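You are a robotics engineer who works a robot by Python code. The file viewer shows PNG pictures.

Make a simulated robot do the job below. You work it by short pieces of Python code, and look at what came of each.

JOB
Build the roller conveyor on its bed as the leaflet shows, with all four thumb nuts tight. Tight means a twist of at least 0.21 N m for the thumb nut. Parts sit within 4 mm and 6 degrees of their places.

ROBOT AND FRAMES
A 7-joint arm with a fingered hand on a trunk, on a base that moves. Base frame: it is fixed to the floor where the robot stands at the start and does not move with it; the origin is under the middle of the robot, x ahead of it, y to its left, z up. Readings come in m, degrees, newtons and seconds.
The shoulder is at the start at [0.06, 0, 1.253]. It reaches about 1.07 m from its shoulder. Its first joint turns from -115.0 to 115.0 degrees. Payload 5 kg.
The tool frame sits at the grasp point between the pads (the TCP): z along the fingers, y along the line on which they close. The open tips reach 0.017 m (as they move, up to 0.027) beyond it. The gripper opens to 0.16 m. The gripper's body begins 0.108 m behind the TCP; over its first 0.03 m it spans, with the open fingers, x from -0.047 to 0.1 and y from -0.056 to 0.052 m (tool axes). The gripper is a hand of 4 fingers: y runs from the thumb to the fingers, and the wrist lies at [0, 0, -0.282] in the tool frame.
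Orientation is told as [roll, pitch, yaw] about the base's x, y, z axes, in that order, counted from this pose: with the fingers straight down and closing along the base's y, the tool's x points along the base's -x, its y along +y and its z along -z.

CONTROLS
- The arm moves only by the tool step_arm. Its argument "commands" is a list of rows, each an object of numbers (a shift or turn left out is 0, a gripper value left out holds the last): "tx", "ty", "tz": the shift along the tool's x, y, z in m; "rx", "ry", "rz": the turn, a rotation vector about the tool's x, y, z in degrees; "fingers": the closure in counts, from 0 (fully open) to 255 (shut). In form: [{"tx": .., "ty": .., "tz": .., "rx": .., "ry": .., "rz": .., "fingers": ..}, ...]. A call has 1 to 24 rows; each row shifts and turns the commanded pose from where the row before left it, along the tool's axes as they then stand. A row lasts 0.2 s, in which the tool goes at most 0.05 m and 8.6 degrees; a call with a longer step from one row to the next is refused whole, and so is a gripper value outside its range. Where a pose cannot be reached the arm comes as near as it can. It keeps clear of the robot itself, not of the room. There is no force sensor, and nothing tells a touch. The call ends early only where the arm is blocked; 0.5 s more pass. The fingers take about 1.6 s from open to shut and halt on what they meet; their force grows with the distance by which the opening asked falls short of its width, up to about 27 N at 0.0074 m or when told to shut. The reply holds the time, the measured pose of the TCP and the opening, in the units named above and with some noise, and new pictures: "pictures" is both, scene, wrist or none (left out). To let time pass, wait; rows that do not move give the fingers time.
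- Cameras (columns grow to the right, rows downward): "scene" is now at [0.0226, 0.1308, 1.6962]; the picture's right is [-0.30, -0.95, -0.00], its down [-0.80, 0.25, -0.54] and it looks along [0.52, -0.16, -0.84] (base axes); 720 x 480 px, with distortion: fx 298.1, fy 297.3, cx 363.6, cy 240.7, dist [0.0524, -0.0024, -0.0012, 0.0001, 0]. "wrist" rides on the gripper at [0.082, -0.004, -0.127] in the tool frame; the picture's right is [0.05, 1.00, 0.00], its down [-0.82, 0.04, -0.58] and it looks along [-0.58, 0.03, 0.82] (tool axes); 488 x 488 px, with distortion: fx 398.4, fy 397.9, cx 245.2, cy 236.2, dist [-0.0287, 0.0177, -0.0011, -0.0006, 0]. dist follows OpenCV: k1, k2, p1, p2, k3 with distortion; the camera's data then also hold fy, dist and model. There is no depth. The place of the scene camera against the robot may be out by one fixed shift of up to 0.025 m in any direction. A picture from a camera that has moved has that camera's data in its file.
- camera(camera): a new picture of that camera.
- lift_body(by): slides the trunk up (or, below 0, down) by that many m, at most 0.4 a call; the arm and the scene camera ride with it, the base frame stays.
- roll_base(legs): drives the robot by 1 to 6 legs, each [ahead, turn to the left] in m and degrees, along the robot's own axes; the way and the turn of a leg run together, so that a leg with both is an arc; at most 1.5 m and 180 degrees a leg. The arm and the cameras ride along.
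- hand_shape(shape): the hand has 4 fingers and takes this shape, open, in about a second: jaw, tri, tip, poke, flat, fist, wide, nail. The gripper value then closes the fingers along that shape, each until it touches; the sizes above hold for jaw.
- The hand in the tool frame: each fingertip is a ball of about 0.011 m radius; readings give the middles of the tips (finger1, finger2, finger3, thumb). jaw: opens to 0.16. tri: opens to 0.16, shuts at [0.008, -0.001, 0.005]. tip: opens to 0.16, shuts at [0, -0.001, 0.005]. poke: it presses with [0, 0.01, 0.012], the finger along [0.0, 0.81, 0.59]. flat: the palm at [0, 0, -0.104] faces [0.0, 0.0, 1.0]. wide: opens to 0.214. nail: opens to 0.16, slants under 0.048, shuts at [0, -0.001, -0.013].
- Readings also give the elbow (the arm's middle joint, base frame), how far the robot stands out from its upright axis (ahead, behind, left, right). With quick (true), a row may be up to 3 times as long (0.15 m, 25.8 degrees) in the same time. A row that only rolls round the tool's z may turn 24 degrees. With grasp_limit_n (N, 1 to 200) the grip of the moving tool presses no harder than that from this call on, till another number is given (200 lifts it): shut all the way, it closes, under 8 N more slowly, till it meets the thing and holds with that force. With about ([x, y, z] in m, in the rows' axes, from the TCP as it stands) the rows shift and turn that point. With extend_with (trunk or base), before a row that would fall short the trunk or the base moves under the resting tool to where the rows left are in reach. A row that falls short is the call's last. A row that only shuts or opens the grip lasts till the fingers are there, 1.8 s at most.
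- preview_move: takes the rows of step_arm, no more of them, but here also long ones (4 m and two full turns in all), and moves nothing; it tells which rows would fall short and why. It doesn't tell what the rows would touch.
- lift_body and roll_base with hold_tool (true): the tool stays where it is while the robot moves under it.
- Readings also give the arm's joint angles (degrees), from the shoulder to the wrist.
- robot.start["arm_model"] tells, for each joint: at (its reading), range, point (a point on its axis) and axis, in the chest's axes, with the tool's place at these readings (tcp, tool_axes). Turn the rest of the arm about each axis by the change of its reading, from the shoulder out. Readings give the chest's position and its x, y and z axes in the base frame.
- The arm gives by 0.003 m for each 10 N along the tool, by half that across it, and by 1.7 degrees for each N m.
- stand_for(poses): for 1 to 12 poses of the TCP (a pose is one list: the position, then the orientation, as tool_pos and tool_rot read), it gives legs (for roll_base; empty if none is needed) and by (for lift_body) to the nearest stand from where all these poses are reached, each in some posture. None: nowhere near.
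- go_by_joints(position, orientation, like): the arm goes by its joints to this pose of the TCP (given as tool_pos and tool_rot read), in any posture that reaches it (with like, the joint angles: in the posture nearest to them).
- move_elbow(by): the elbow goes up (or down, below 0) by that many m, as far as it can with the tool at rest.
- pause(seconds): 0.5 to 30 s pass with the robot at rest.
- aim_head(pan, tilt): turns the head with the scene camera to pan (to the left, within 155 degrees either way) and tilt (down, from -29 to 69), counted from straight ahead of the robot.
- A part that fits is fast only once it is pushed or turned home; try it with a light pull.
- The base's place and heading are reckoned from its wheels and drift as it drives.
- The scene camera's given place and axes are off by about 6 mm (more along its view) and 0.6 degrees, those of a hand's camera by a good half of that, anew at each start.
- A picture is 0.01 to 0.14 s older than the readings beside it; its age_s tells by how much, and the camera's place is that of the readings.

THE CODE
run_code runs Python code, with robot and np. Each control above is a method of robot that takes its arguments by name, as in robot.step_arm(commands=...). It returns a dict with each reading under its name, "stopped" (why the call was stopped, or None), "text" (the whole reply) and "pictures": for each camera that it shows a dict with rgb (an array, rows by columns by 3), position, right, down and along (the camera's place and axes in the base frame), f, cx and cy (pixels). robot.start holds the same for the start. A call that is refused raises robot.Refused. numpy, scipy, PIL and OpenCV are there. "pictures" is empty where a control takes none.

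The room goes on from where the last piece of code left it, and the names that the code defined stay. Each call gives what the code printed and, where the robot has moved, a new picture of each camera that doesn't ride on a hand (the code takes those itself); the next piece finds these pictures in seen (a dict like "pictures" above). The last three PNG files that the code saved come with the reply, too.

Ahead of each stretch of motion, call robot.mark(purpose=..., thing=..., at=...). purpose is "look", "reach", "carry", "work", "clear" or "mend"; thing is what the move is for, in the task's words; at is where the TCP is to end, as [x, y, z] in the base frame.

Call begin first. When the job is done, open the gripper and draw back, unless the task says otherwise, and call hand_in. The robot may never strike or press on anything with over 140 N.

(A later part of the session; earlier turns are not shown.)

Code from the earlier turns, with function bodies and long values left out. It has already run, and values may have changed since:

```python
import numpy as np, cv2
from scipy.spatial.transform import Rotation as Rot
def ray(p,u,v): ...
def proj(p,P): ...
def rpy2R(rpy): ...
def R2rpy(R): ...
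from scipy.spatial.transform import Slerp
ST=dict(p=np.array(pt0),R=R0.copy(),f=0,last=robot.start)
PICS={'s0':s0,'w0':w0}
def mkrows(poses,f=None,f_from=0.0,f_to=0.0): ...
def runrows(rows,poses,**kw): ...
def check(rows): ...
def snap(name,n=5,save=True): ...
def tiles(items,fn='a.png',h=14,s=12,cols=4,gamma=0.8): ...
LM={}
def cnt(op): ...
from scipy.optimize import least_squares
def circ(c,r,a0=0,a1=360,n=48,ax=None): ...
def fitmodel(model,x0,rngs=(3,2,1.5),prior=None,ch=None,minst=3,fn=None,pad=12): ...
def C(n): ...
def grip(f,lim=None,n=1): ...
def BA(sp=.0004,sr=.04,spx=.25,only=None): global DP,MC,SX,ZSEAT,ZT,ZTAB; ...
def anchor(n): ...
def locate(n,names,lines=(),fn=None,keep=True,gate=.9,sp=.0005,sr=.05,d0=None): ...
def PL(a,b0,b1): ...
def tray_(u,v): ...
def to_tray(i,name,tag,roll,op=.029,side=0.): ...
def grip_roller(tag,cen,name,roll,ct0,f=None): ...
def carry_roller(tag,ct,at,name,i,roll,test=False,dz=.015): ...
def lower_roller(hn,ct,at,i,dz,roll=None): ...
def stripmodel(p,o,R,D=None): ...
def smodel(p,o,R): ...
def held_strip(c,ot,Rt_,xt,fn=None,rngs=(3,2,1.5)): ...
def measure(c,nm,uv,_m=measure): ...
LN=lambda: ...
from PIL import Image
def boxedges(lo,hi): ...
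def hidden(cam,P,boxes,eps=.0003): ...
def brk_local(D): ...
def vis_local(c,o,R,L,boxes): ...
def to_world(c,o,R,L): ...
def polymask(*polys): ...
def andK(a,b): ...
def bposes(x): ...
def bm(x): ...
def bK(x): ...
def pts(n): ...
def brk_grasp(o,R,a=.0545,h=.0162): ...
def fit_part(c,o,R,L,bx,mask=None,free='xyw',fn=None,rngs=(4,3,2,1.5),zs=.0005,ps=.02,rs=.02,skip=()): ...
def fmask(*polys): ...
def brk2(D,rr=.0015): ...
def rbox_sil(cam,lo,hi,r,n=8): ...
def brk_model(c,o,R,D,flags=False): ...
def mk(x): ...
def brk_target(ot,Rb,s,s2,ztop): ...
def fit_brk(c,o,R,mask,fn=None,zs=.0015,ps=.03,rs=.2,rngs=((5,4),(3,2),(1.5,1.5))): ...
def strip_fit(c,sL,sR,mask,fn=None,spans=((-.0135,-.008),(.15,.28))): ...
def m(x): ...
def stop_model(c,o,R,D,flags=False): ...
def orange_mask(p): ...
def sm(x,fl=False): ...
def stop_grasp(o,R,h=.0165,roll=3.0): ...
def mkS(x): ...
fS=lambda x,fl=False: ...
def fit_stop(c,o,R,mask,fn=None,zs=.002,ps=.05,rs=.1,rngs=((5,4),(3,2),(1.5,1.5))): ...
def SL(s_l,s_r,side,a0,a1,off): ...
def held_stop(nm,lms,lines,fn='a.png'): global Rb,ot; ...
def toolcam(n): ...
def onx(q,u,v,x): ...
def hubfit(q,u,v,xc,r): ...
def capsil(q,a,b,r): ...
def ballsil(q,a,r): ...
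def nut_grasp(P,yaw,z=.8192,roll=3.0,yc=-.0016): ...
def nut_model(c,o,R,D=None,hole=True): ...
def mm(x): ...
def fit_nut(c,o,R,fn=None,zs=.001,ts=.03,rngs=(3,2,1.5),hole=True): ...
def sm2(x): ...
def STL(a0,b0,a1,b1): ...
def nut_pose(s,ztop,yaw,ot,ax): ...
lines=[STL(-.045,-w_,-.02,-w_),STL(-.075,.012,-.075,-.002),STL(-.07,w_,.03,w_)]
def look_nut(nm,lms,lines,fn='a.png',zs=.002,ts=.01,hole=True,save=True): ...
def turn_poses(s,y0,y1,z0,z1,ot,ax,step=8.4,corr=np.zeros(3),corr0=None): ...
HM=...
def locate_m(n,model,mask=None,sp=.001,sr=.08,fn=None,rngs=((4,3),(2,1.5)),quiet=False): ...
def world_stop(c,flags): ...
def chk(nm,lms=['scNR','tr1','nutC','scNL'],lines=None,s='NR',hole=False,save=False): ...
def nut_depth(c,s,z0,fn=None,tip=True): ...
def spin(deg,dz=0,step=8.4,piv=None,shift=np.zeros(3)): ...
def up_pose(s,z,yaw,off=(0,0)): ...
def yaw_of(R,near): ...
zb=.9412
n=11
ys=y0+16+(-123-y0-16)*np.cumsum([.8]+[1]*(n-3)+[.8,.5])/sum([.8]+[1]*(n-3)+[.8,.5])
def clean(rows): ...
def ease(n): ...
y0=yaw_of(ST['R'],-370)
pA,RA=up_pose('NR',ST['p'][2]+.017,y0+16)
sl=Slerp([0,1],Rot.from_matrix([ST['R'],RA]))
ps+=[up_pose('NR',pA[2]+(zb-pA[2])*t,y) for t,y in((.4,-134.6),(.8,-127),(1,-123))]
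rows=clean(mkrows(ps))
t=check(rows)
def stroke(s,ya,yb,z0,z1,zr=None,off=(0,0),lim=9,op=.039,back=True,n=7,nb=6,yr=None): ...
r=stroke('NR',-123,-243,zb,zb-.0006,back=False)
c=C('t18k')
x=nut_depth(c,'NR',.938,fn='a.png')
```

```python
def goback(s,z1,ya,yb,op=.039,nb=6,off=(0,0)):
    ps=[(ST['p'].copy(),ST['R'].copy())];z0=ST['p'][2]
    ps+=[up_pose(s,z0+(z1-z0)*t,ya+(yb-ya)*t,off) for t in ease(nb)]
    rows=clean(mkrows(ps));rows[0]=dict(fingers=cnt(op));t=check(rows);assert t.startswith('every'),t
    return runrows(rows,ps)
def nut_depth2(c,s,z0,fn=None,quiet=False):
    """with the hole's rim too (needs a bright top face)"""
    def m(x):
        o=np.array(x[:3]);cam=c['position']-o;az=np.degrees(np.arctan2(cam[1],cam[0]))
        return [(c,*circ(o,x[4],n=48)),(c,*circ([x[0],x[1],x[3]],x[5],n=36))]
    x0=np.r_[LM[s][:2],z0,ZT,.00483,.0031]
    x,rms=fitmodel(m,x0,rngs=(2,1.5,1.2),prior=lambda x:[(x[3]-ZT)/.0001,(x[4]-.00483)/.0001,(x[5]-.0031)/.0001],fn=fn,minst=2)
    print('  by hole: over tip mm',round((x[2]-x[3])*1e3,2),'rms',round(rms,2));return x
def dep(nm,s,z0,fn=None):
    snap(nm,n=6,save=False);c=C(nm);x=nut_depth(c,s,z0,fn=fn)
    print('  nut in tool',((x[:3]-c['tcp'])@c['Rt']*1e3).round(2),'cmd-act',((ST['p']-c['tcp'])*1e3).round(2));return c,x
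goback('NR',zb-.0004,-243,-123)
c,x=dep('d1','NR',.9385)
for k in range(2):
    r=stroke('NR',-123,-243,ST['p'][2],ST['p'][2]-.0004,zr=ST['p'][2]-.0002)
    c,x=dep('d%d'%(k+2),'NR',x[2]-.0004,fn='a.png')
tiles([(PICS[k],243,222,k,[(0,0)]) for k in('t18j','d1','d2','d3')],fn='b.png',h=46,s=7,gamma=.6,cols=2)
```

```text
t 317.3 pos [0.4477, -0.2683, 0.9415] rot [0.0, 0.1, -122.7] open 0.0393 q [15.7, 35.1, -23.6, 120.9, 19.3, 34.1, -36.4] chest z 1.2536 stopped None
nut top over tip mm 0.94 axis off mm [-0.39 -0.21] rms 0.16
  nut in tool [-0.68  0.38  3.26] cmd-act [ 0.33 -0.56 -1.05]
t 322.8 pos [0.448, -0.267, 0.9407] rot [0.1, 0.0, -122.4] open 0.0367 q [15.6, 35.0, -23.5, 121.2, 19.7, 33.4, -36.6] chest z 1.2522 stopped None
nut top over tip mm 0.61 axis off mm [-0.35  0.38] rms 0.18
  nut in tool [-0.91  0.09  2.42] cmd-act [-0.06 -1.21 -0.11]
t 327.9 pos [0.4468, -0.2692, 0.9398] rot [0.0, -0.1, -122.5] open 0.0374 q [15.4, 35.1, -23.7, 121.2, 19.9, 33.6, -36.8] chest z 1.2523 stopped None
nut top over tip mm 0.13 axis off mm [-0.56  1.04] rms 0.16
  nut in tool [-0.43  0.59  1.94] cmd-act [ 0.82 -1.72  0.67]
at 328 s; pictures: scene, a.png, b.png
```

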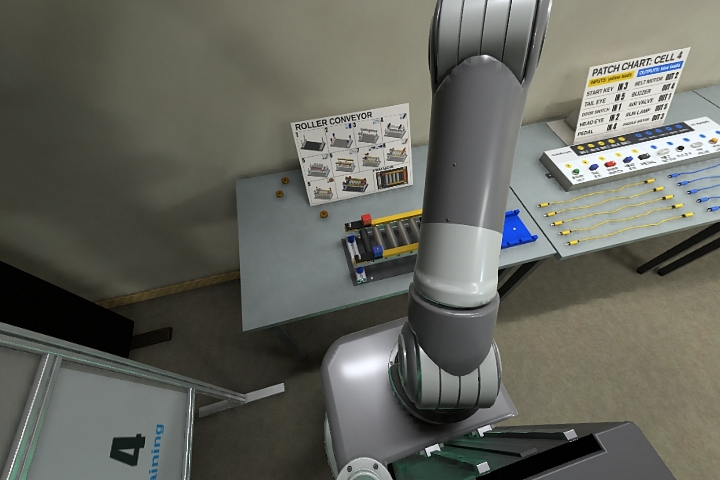

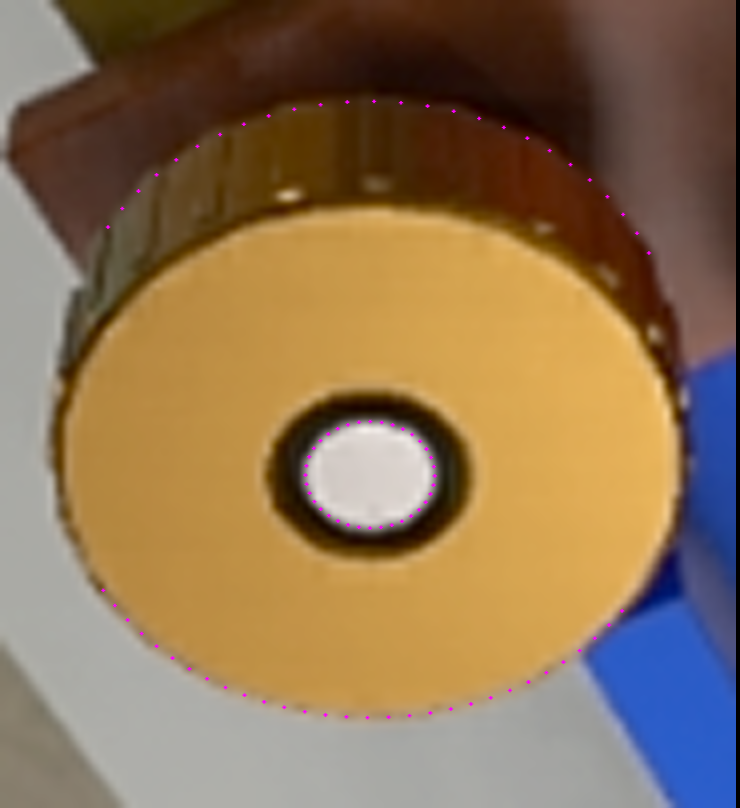

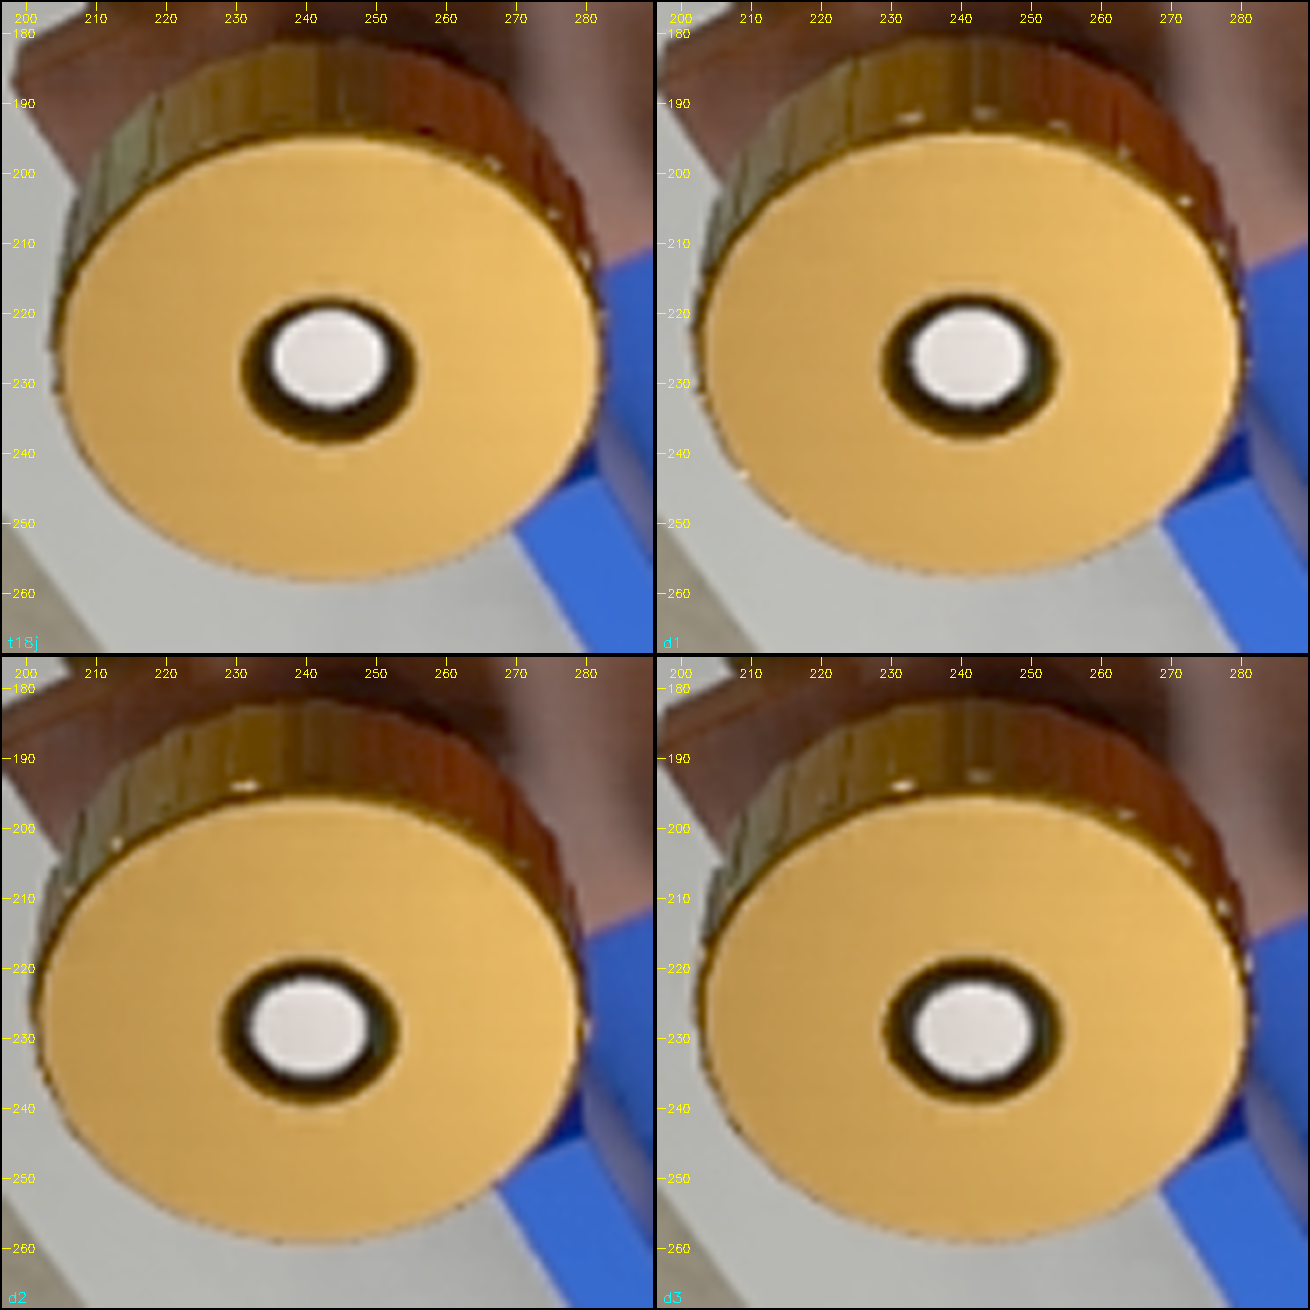

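```python
def show(r): pass
DEP={'NR':[x[2]-x[3]]}
def run_down(s,ya,yb,zc,nmax,off=(0,0),stop_at=-.0052,tag='d'):
    global x,c
    exp=abs(ya-yb)/360*.00125
    for k in range(nmax):
        r=stroke(s,ya,yb,ST['p'][2],ST['p'][2]-.0004,zr=zc,off=off)
        if r['stopped'] or 'short' in r['text']:print(r['text']);break
        nm='%s%s%d'%(tag,s,len(DEP[s]));c,x=dep(nm,s,ZT+DEP[s][-1]-exp,fn='a.png');DEP[s].append(x[2]-x[3]);adv=DEP[s][-2]-DEP[s][-1]
        print('  t',r['clock'],'advance',round(adv*1e3,2),'tcp z',c['tcp'][2].round(4),'chest',r['chest position'][2])
        # keep the true height of the hand
        zc=zc+np.clip(.5*(ZRUN-c['tcp'][2]),-.0006,.0006)
        if adv<.55*exp or DEP[s][-1]<stop_at:break
    return zc
ZRUN=.9402
zc=run_down('NR',-123,-243,.9405,5)
```

```text
nut top over tip mm -0.28 axis off mm [ 0.07 -0.23] rms 0.14
  nut in tool [-0.9   0.86  2.8 ] cmd-act [ 0.16 -0.99  0.31]
  t 333.3 advance 0.41 tcp z 0.9402 chest 1.2522
nut top over tip mm -0.67 axis off mm [-0.2   0.46] rms 0.16
  nut in tool [-1.22  0.78  3.14] cmd-act [ 0.2  -1.89  0.4 ]
  t 338.6 advance 0.39 tcp z 0.9401 chest 1.2525
nut top over tip mm -1.09 axis off mm [0.03 0.46] rms 0.17
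  nut in tool [-1.6  -0.01  4.05] cmd-act [-0.89 -1.78 -0.08]
  t 343.9 advance 0.42 tcp z 0.9406 chest 1.2525
nut top over tip mm -1.44 axis off mm [-0.05 -0.68] rms 0.2
  nut in tool [-1.12  0.09  3.85] cmd-act [-0.47 -0.3   0.22]
  t 349.1 advance 0.35 tcp z 0.9401 chest 1.2524
nut top over tip mm -1.8 axis off mm [0.58 0.13] rms 0.22
  nut in tool [-0.59  0.28  4.22] cmd-act [-0.65 -0.76  0.3 ]
  t 354.5 advance 0.37 tcp z 0.9401 chest 1.2522
at 355 s; pictures: scene, a.png
```

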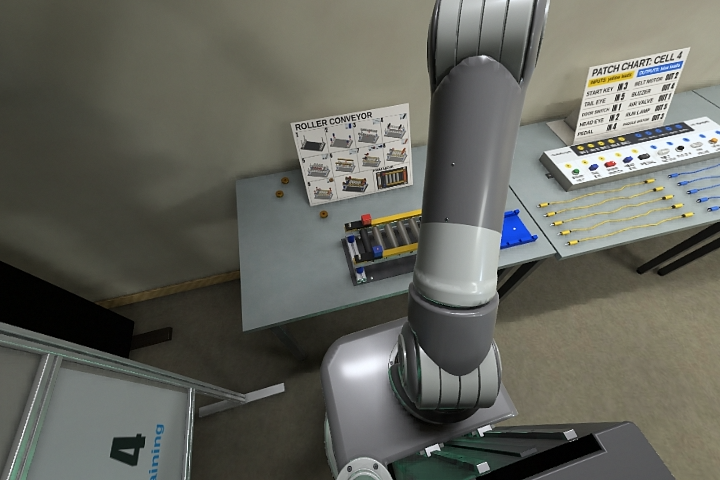

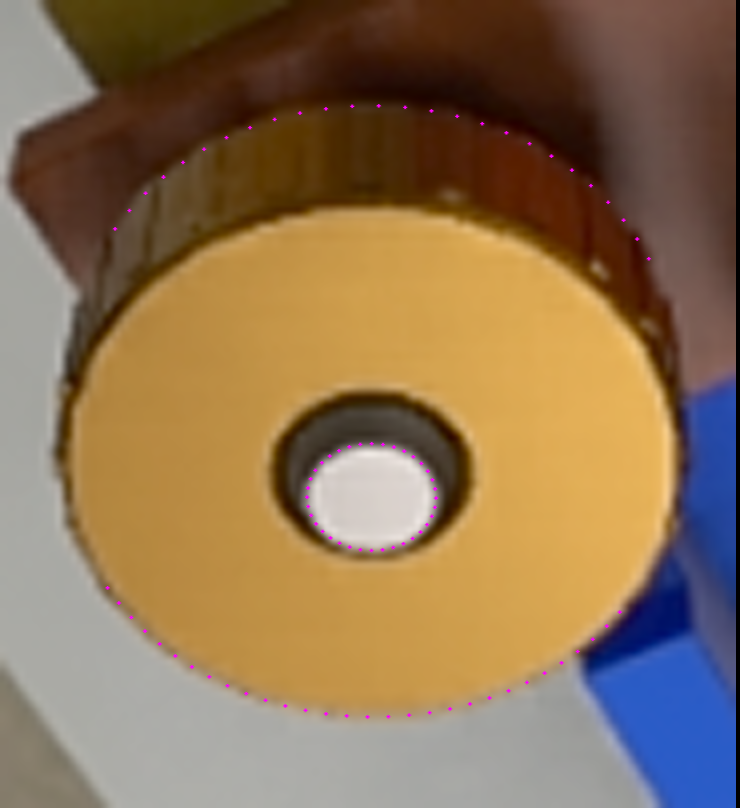

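```python
zc=run_down('NR',-123,-243,zc,6,off=(0,-.0006))
```

```text
nut top over tip mm -2.14 axis off mm [-0.29 -0.49] rms 0.27
  nut in tool [-0.72 -0.58  5.42] cmd-act [-0.56 -0.38 -0.54]
  t 359.8 advance 0.33 tcp z 0.941 chest 1.252
nut top over tip mm -2.57 axis off mm [-0.37  0.01] rms 0.23
  nut in tool [-0.67 -0.    4.24] cmd-act [ 0.01 -1.18  0.71]
  t 365.3 advance 0.43 tcp z 0.9393 chest 1.2524
nut top over tip mm -3.08 axis off mm [-0.82  0.1 ] rms 0.21
  nut in tool [ 0.08 -0.01  5.67] cmd-act [ 0.87 -0.6   0.22]
  t 370.4 advance 0.5 tcp z 0.9403 chest 1.2522
nut top over tip mm -3.47 axis off mm [-1.2  -0.44] rms 0.19
  nut in tool [-0.55  0.01  6.24] cmd-act [ 0.91 -0.61  0.04]
  t 375.3 advance 0.39 tcp z 0.9404 chest 1.2539
nut top over tip mm -3.45 axis off mm [-0.91 -0.38] rms 0.22
  nut in tool [-0.63 -0.3   5.85] cmd-act [ 0.33 -0.57  0.24]
  t 380.5 advance -0.02 tcp z 0.9401 chest 1.2541
at 381 s; pictures: scene, a.png
```

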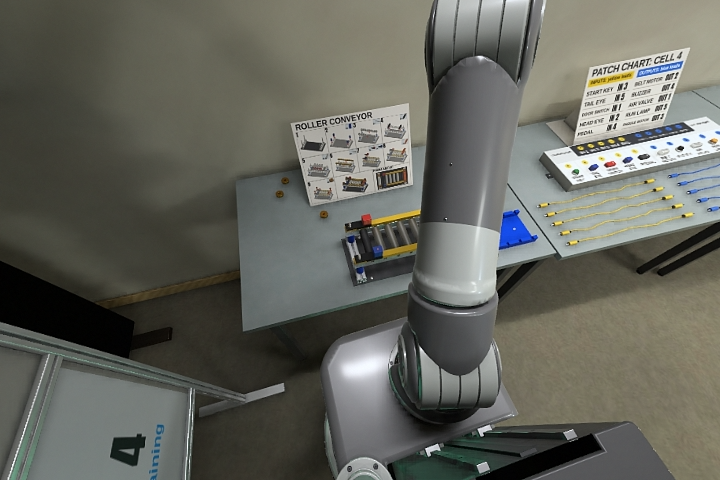

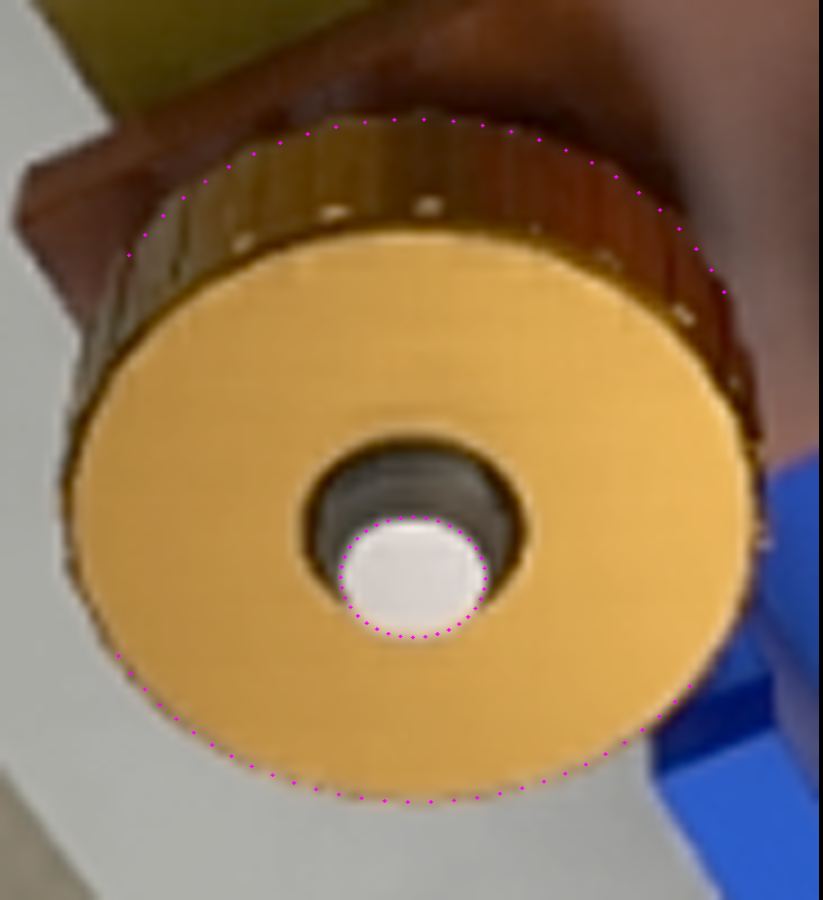

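```python
def to_deep(s,ya,yb,z,off):
    z0=ST['p'][2];ps=[up_pose(s,z0+(z-z0)*tz_,ya+(yb-ya)*ty_,off) for ty_,tz_ in((.28,0),(.58,.1),(.86,.55),(1,1))]
    rows=clean(mkrows(ps));t=check(rows);assert t.startswith('every'),t
    return runrows(rows,ps)
def twist(s,ya,yb,lim,off,step=6.):
    n=int(np.ceil(abs(yb-ya)/step));z=ST['p'][2]
    ps=[(ST['p'].copy(),ST['R'].copy())]*2+[up_pose(s,z,ya+(yb-ya)*k/n,off) for k in range(1,n+1)]
    rows=clean(mkrows(ps));rows[0]=dict(fingers=255.);rows[1]=dict(tx=0.);t=check(rows);assert t.startswith('every'),t
    return runrows(rows,ps,grasp_limit_n=lim)
off=(0,-.0004)
to_deep('NR',-123,-151,.9368,off)
c,x=dep('e0','NR',.9341);print(R2rpy(c['Rt']).round(2),c['tcp'])
r=twist('NR',-151,-205,18,off)
snap('e1',n=10);c=C('e1');print(R2rpy(c['Rt']).round(2),R2rpy(ST['R']).round(2),c['tcp'],r['fingertips'],r['opening'],r['stopped'],r['joint angles'])
```

```text
nut top over tip mm -3.7 axis off mm [-1.08 -0.38] rms 0.21
  nut in tool [-0.91  1.02  2.63] cmd-act [ 0.78 -1.34  0.24]
[  -0.08    0.22 -151.02] [ 0.4466 -0.2676  0.9366]
[  0.1   -0.28 155.42] [  0.   0. 155.] [ 0.4464 -0.2677  0.9364] [[0.0303, 0.095, 0.0048], [-0.0004, 0.0207, 0.0057], [-0.0298, 0.0956, 0.0037], [-0.0004, -0.0253, 0.0036]] 0.0233 None [-2.6, 43.9, -45.5, 120.8, 41.2, 44.5, 23.0]
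at 385 s; pictures: scene, e1.png
```

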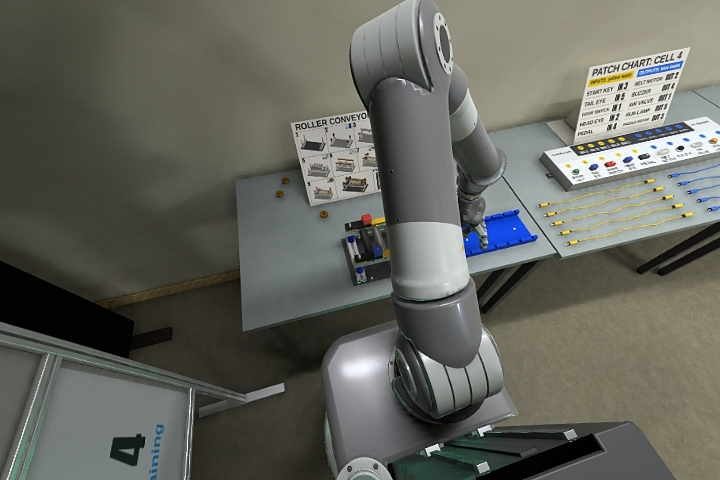

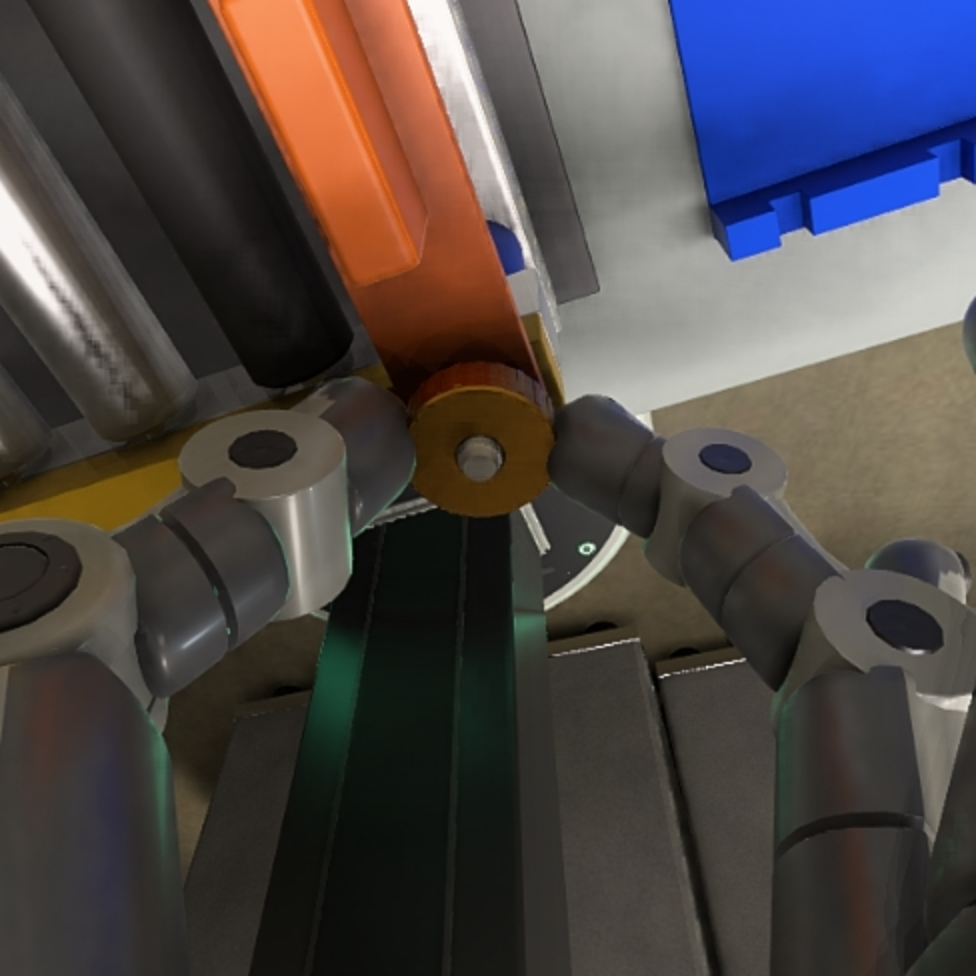

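```python
def relpose(n1,n2,mask=None):
    """turn of the camera between two standing pictures about the upright, from far and near background; nut excluded"""
    a=cv2.cvtColor(PICS[n1]['rgb'],cv2.COLOR_RGB2GRAY);b=cv2.cvtColor(PICS[n2]['rgb'],cv2.COLOR_RGB2GRAY)
    m=((1-cv2.dilate(HM,np.ones((25,25),np.uint8)))*255).astype(np.uint8);m[:,470:]=0
    p=cv2.goodFeaturesToTrack(a,200,.01,8,mask=m,blockSize=7)
    q,st,er=cv2.calcOpticalFlowPyrLK(a,b,p,None,winSize=(17,17),maxLevel=2,criteria=(3,60,.001))
    p,q=p[st[:,0]==1,0],q[st[:,0]==1,0];c1=C(n1)
    D=np.array([ray(c1,*u)[1] for u in p]);D/=np.linalg.norm(D,axis=1)[:,None]
    o=c1['position'];Zt=np.where(True,.80,0);X=o+D*((Zt-o[2])/D[:,2])[:,None]
    far=X[:,0]<.385;X[far]=o+D[far]*.9
    piv=c1['tcp']
    def f(x):
        Rr=Rot.from_rotvec(x[3:]).as_matrix();cc=dict(c1);cc.update(position=piv+x[:3]+Rr@(o-piv),right=Rr@c1['right'],down=Rr@c1['down'],along=Rr@c1['along'])
        return np.r_[(proj(cc,X)-q).ravel()/.1,x[:3]/.001]
    s=least_squares(f,np.zeros(6),loss='soft_l1',x_scale=1e-3);x=s.x
    print(n1,'->',n2,'shift mm',(x[:3]*1e3).round(2),'turn deg',np.degrees(x[3:]).round(3),'n',len(p),'med px',round(float(np.median(np.abs(s.fun[:-3]))*.1),3));return x
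ps=[up_pose('NR',ST['p'][2],-205-3*k,off) for k in(1,2)];r=runrows(clean(mkrows(ps)),ps)
snap('e2',n=10,save=False);c=C('e2');print(R2rpy(c['Rt']).round(2),R2rpy(ST['R']).round(2),r['fingertips'],r['joint angles'])
r=grip(cnt(.039))
snap('e3',n=10,save=False);c=C('e3');print(R2rpy(c['Rt']).round(2),r['joint angles'])
relpose('e2','e3')
def unroll(n,zn,r0=.0135):
    """the nut's side, unrolled over world azimuth"""
    c=C(n);x=nut_depth(c,NUT,zn);az=np.degrees(np.arctan2(*(c['position']-x[:3])[[1,0]]));A=np.radians(np.arange(AZ0-75,AZ0+75,.125));Z=np.arange(.002,-.011,-.0001)
    P=np.stack(np.broadcast_arrays(x[0]+.0151*np.cos(A)[None],x[1]+.0151*np.sin(A)[None],x[2]+Z[:,None]),-1)
    uv=proj(c,P.reshape(-1,3)).reshape(len(Z),len(A),2).astype(np.float32);im=cv2.remap(c['rgb'],uv[...,0],uv[...,1],cv2.INTER_CUBIC)
    im=(np.clip(im/np.percentile(im[30:100],98),0,1)**.7*255).astype(np.uint8)
    for a in range(0,len(A),40):cv2.line(im,(a,0),(a,10),(255,255,0),1)
    cv2.putText(im,n,(4,24),0,.5,(0,255,255),1);return im
NUT='NR';AZ0=-20
Image.fromarray(np.vstack([unroll(k,.934) for k in('e0','e1','e2','e3')])).save('a.png')
tiles([(PICS[k],241,222,k,[(0,0)]) for k in('e0','e1','e2','e3')],fn='b.png',h=46,s=7,gamma=.5,cols=2)
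```

```text
[ -0.13  -0.21 149.69] [  0.   0. 149.] [[0.0303, 0.095, 0.0048], [-0.0004, 0.0207, 0.0057], [-0.0298, 0.0956, 0.0037], [-0.0004, -0.0253, 0.0036]] [-3.3, 44.6, -46.6, 120.7, 42.4, 45.5, 27.3]
[[0.03, 0.1253, -0.0157], [0.0003, 0.0306, 0.0074], [-0.0301, 0.1245, -0.0137], [0.0006, -0.0325, 0.0037]]
[ -0.28  -0.2  149.26] [-3.2, 44.6, -46.6, 120.7, 42.5, 45.7, 27.5]
e2 -> e3 shift mm [-0.01 -0.32 -0.83] turn deg [ 0.308 -0.121 -0.511] n 91 med px 0.421
nut top over tip mm -3.7 axis off mm [-1.08 -0.38] rms 0.21
nut top over tip mm -3.73 axis off mm [-0.9   1.05] rms 0.23
nut top over tip mm -3.67 axis off mm [-0.31  0.84] rms 0.25
nut top over tip mm -3.44 axis off mm [-0.68  0.3 ] rms 0.22
at 387 s; pictures: scene, a.png, b.png
```

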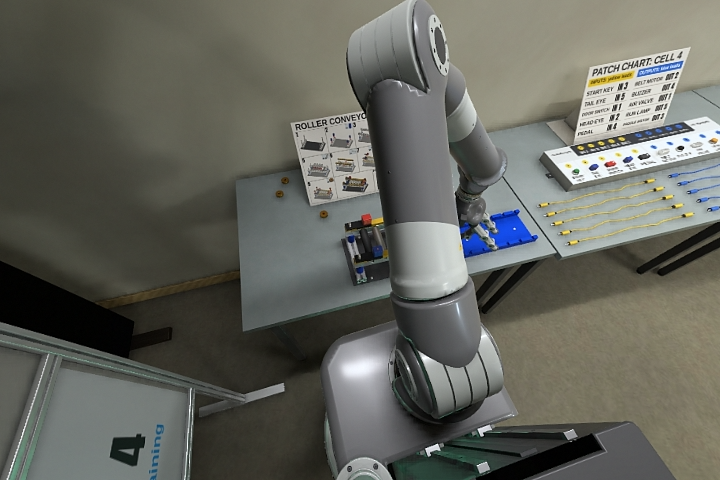

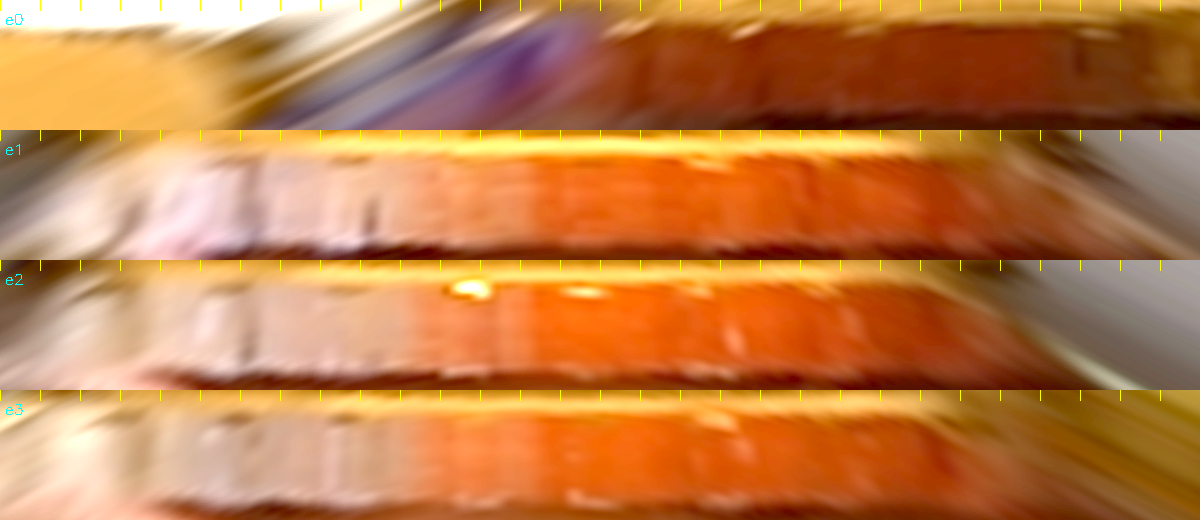

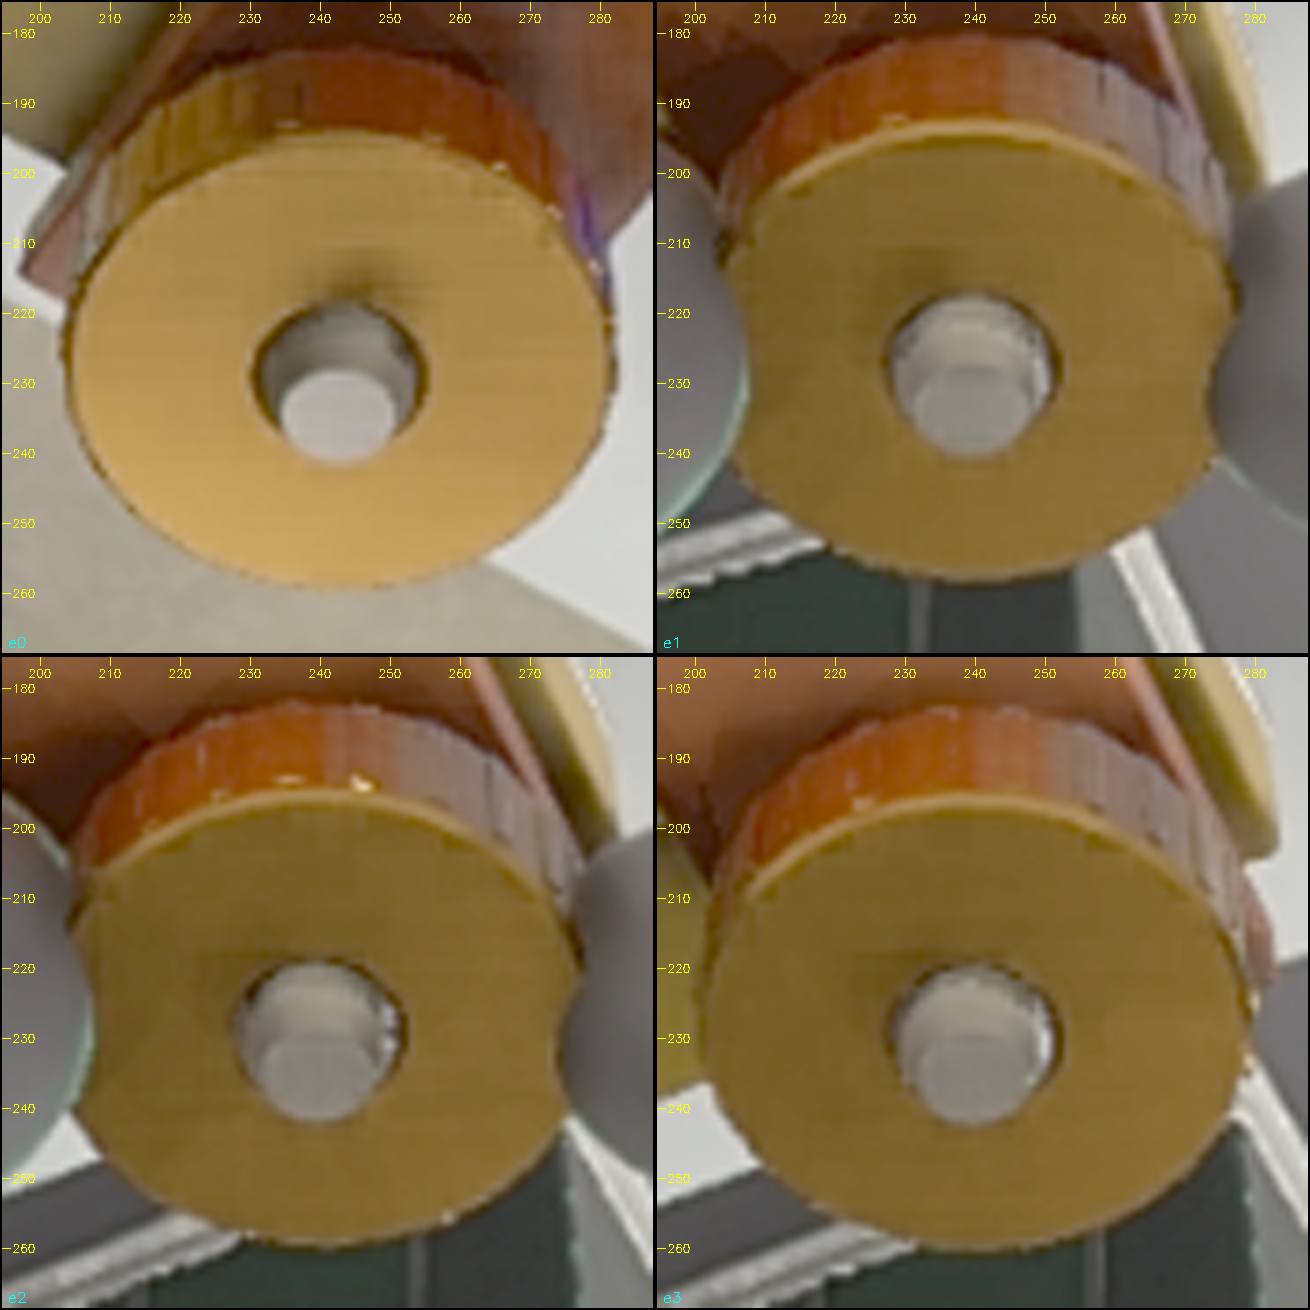

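```python
ps=[up_pose('NR',ST['p'][2],y,off) for y in(-198,-183)];r=runrows(clean(mkrows(ps)),ps)
snap('e4',n=6,save=False)
r=twist('NR',-183,-210,200,off,step=4.5)
snap('e5',n=10,save=False);c=C('e5');print(R2rpy(c['Rt']).round(2),R2rpy(ST['R']).round(2),c['tcp'],r['fingertips'],r['opening'],r['joint angles'])
robot.mark(purpose='clear',thing='thumb nut',at=[float(LM['NR'][0]),float(LM['NR'][1]),.98])
r=grip(cnt(.042))
snap('e6',n=10,save=False);c=C('e6');print(R2rpy(c['Rt']).round(2),c['tcp'],r['joint angles'])
relpose('e5','e6')
Image.fromarray(np.vstack([unroll(k,.934) for k in('e3','e4','e5','e6')])).save('a.png')
```

```text
[ -0.15  -0.21 150.81] [  0.   0. 150.] [ 0.4476 -0.2677  0.9366] [[0.0297, 0.0991, 0.0036], [-0.0002, 0.0224, 0.0059], [-0.0299, 0.0962, 0.0033], [0.0001, -0.0233, 0.0034]] 0.0244 [-3.2, 44.5, -46.4, 120.8, 42.4, 45.3, 26.3]
[[0.0296, 0.1237, -0.0144], [0.0005, 0.0314, 0.0063], [-0.0295, 0.1217, -0.0121], [-0.0003, -0.0328, 0.0034]]
[ -0.29  -0.22 150.37] [ 0.4477 -0.2684  0.9364] [-3.1, 44.6, -46.4, 120.7, 42.4, 45.5, 26.6]
e5 -> e6 shift mm [-0.86 -0.9  -1.65] turn deg [ 0.409 -0.052 -0.483] n 73 med px 0.573
nut top over tip mm -3.44 axis off mm [-0.68  0.3 ] rms 0.22
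nut top over tip mm -3.73 axis off mm [-0.75  0.87] rms 0.21
nut top over tip mm -3.65 axis off mm [-0.66  0.77] rms 0.26
nut top over tip mm -3.51 axis off mm [-0.58  0.12] rms 0.23
at 393 s; pictures: scene, a.png
```

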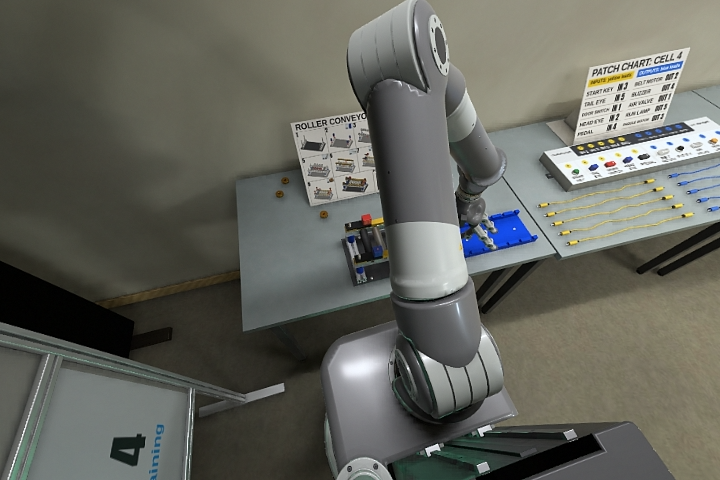

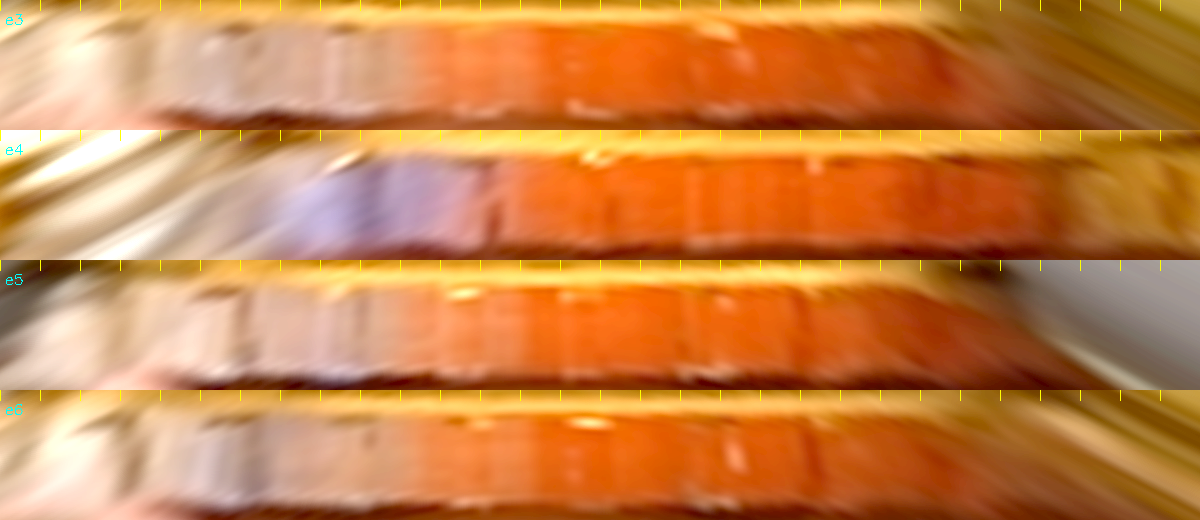

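```python
def hubs(n):
    im=cv2.cvtColor(PICS[n]['rgb'],cv2.COLOR_RGB2GRAY).astype(float);q=toolcam(n);out=[]
    for (u0,u1,v0,v1,xc,r) in((95,165,212,240,.0135,.0046),(330,400,218,242,.011,.0042)):
        sub=cv2.GaussianBlur(im,(0,0),4)[v0:v1,u0:u1]-cv2.GaussianBlur(im,(0,0),16)[v0:v1,u0:u1];v,u=np.unravel_index(np.argmin(sub),sub.shape)
        out.append(hubfit(q,u+u0,v+v0,xc,r))
    return out
for n_ in('g17','g18','t18g','t18h','t18k','e1','e2','e5'):
    h=hubs(n_);print(n_,'thumb',(h[0]*1e3).round(2),'finger',(h[1]*1e3).round(2),'gap',round((h[1][0]-h[0][0])*1e3,2),PICS[n_]['rd']['opening'])
tiles([(PICS[k],241,222,k,[(0,0)]) for k in('t18k','e2','e5','e6')],fn='b.png',h=70,s=5,gamma=.5,cols=2)
```

```text
g17 thumb [-28.77 -18.14   5.31] finger [ 32.13 -11.19   4.44] gap 60.9 0.0086
g18 thumb [-35.23 -18.67   5.32] finger [ 42.01 -12.09   4.44] gap 77.23 0.0272
t18g thumb [-35.1  -18.44   5.3 ] finger [ 41.7  -12.02   4.44] gap 76.8 0.0263
t18h thumb [-35.28 -18.47   5.31] finger [ 41.56 -12.06   4.43] gap 76.85 0.0265
t18k thumb [-35.04 -18.51   5.29] finger [51.99 -2.88  4.43] gap 87.03 0.0253
e1 thumb [-34.66 -18.42   5.32] finger [ 40.74 -11.61   4.45] gap 75.4 0.0233
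e2 thumb [-34.73 -18.39   5.32] finger [ 40.9  -11.59   4.43] gap 75.63 0.0233
e5 thumb [-33.98 -18.69   5.34] finger [ 41.46 -11.62   4.44] gap 75.44 0.0244
at 393 s; pictures: b.png
```

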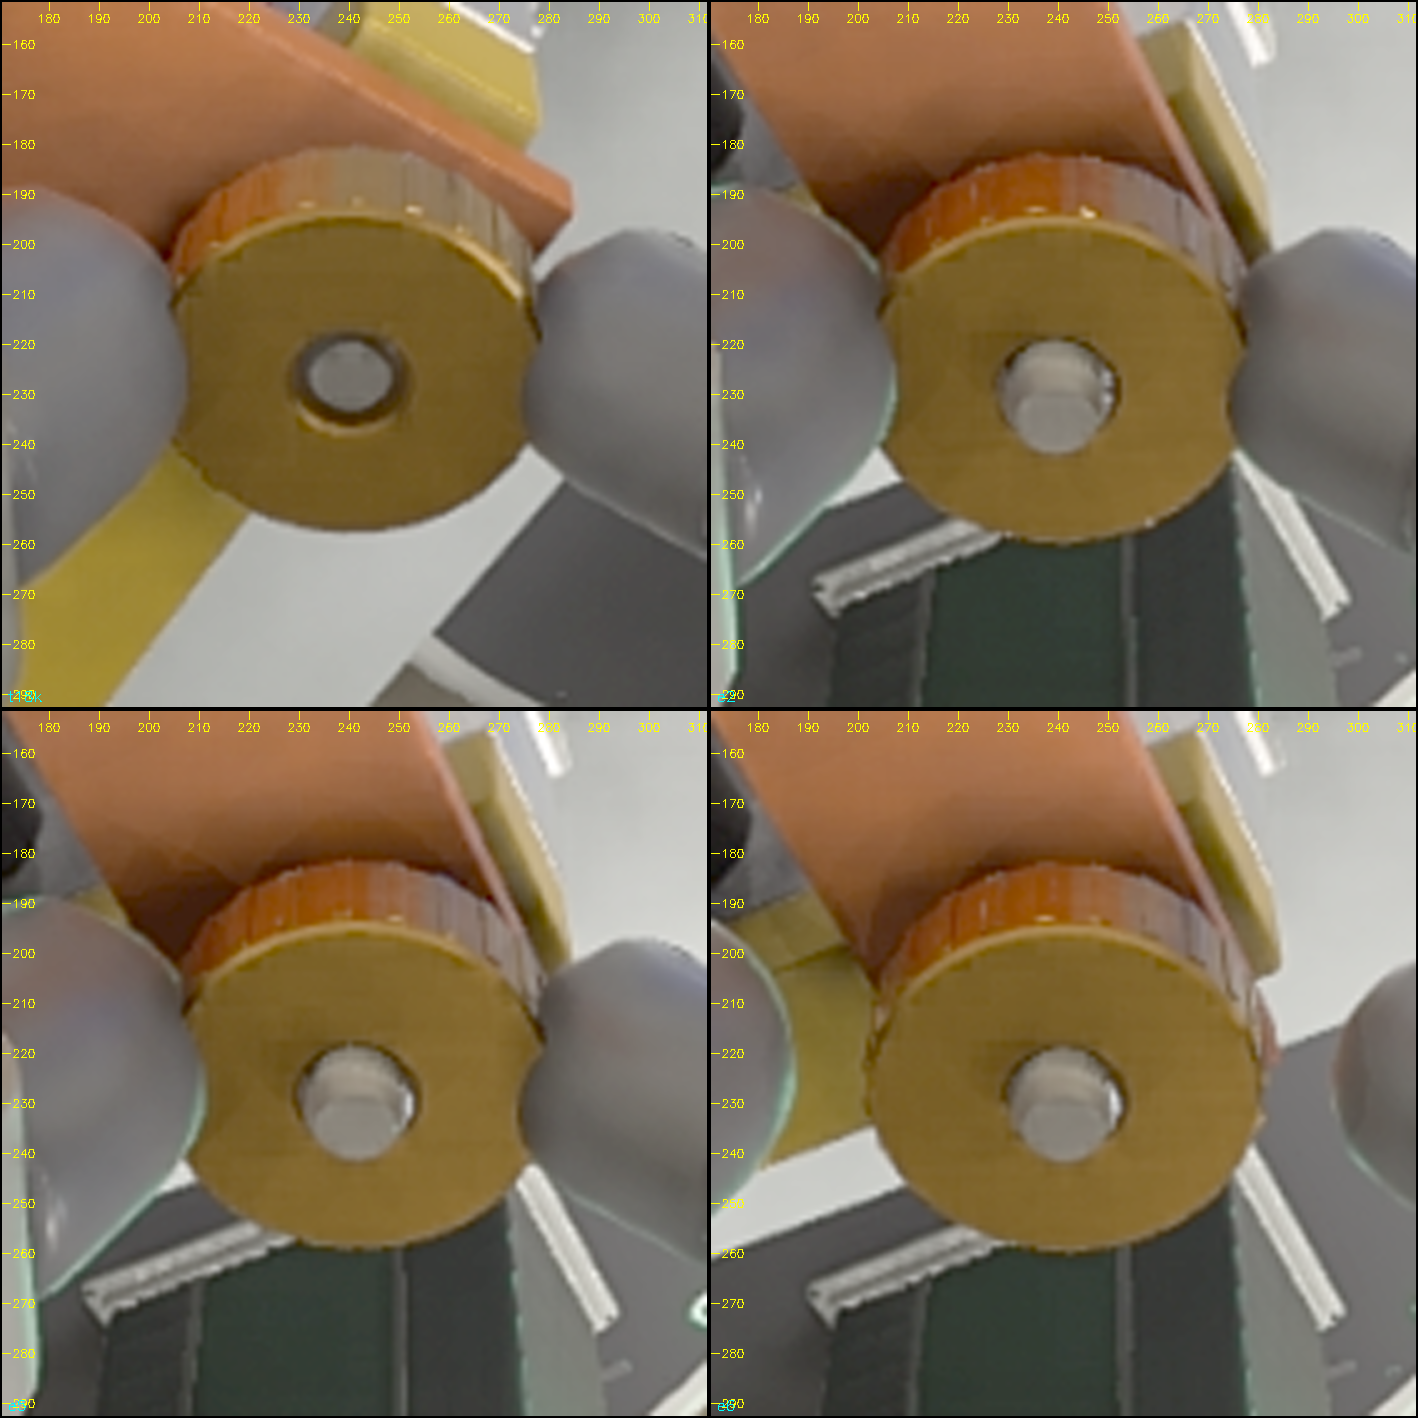

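```python
def rl_pose(s,z,yaw,roll,off=(0,0),dy=0.):
    R=rpy2R([roll,0,yaw]);c_=R@[0,-dy,.005];return np.r_[LM[s][:2]+np.array(off)-c_[:2],z],R
robot.mark(purpose='work',thing='thumb nut',at=[float(LM['NR'][0]),float(LM['NR'][1]),.936])
ps=[up_pose('NR',ST['p'][2],-190,off),rl_pose('NR',.9364,-183,1.5,off),rl_pose('NR',.936,-176,3,off),rl_pose('NR',.9358,-170,4,off)]
r=runrows(clean(mkrows(ps)),ps)
snap('e7',n=6,save=False);c=C('e7');print(R2rpy(c['Rt']).round(2),c['tcp'])
ps=[ps[-1]]*2+[rl_pose('NR',.9358,y,4,off) for y in(-174,-178,-182,-186)]
rows=clean(mkrows(ps));rows[0]=dict(fingers=255.);rows[1]=dict(tx=0.)
r=runrows(rows,ps,grasp_limit_n=200)
snap('e8',n=10,save=False);c=C('e8');print(R2rpy(c['Rt']).round(2),R2rpy(ST['R']).round(2),c['tcp'],ST['p'],r['fingertips'],r['opening'],r['joint angles'])
h=hubs('e8');print((h[0]*1e3).round(2),(h[1]*1e3).round(2),round((h[1][0]-h[0][0])*1e3,2))
AZ0=-5
Image.fromarray(np.vstack([unroll(k,.934) for k in('e4','e7','e8')])).save('a.png')
tiles([(PICS[k],241,222,k,[(0,0)]) for k in('e7','e8')],fn='b.png',h=70,s=5,gamma=.5,cols=2)
```

```text
[   3.92    0.   -169.57] [ 0.4468 -0.2684  0.9353]
[  3.88  -0.01 174.74] [  4.   0. 174.] [ 0.4475 -0.2679  0.9348] [ 0.4475 -0.2686  0.9358] [[0.0294, 0.1006, 0.0019], [0.0001, 0.0214, 0.0067], [-0.031, 0.103, 0.0024], [-0.0003, -0.0243, 0.0035]] 0.0252 [-2.8, 41.8, -42.7, 122.6, 39.4, 36.9, 10.4]
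[-34.68 -19.02   5.29] [ 41.02 -11.68   4.45] 75.7
nut top over tip mm -3.73 axis off mm [-0.75  0.87] rms 0.21
nut top over tip mm -3.78 axis off mm [-0.11  0.23] rms 0.15
nut top over tip mm -3.83 axis off mm [-0.59  0.49] rms 0.21
at 396 s; pictures: scene, a.png, b.png
```

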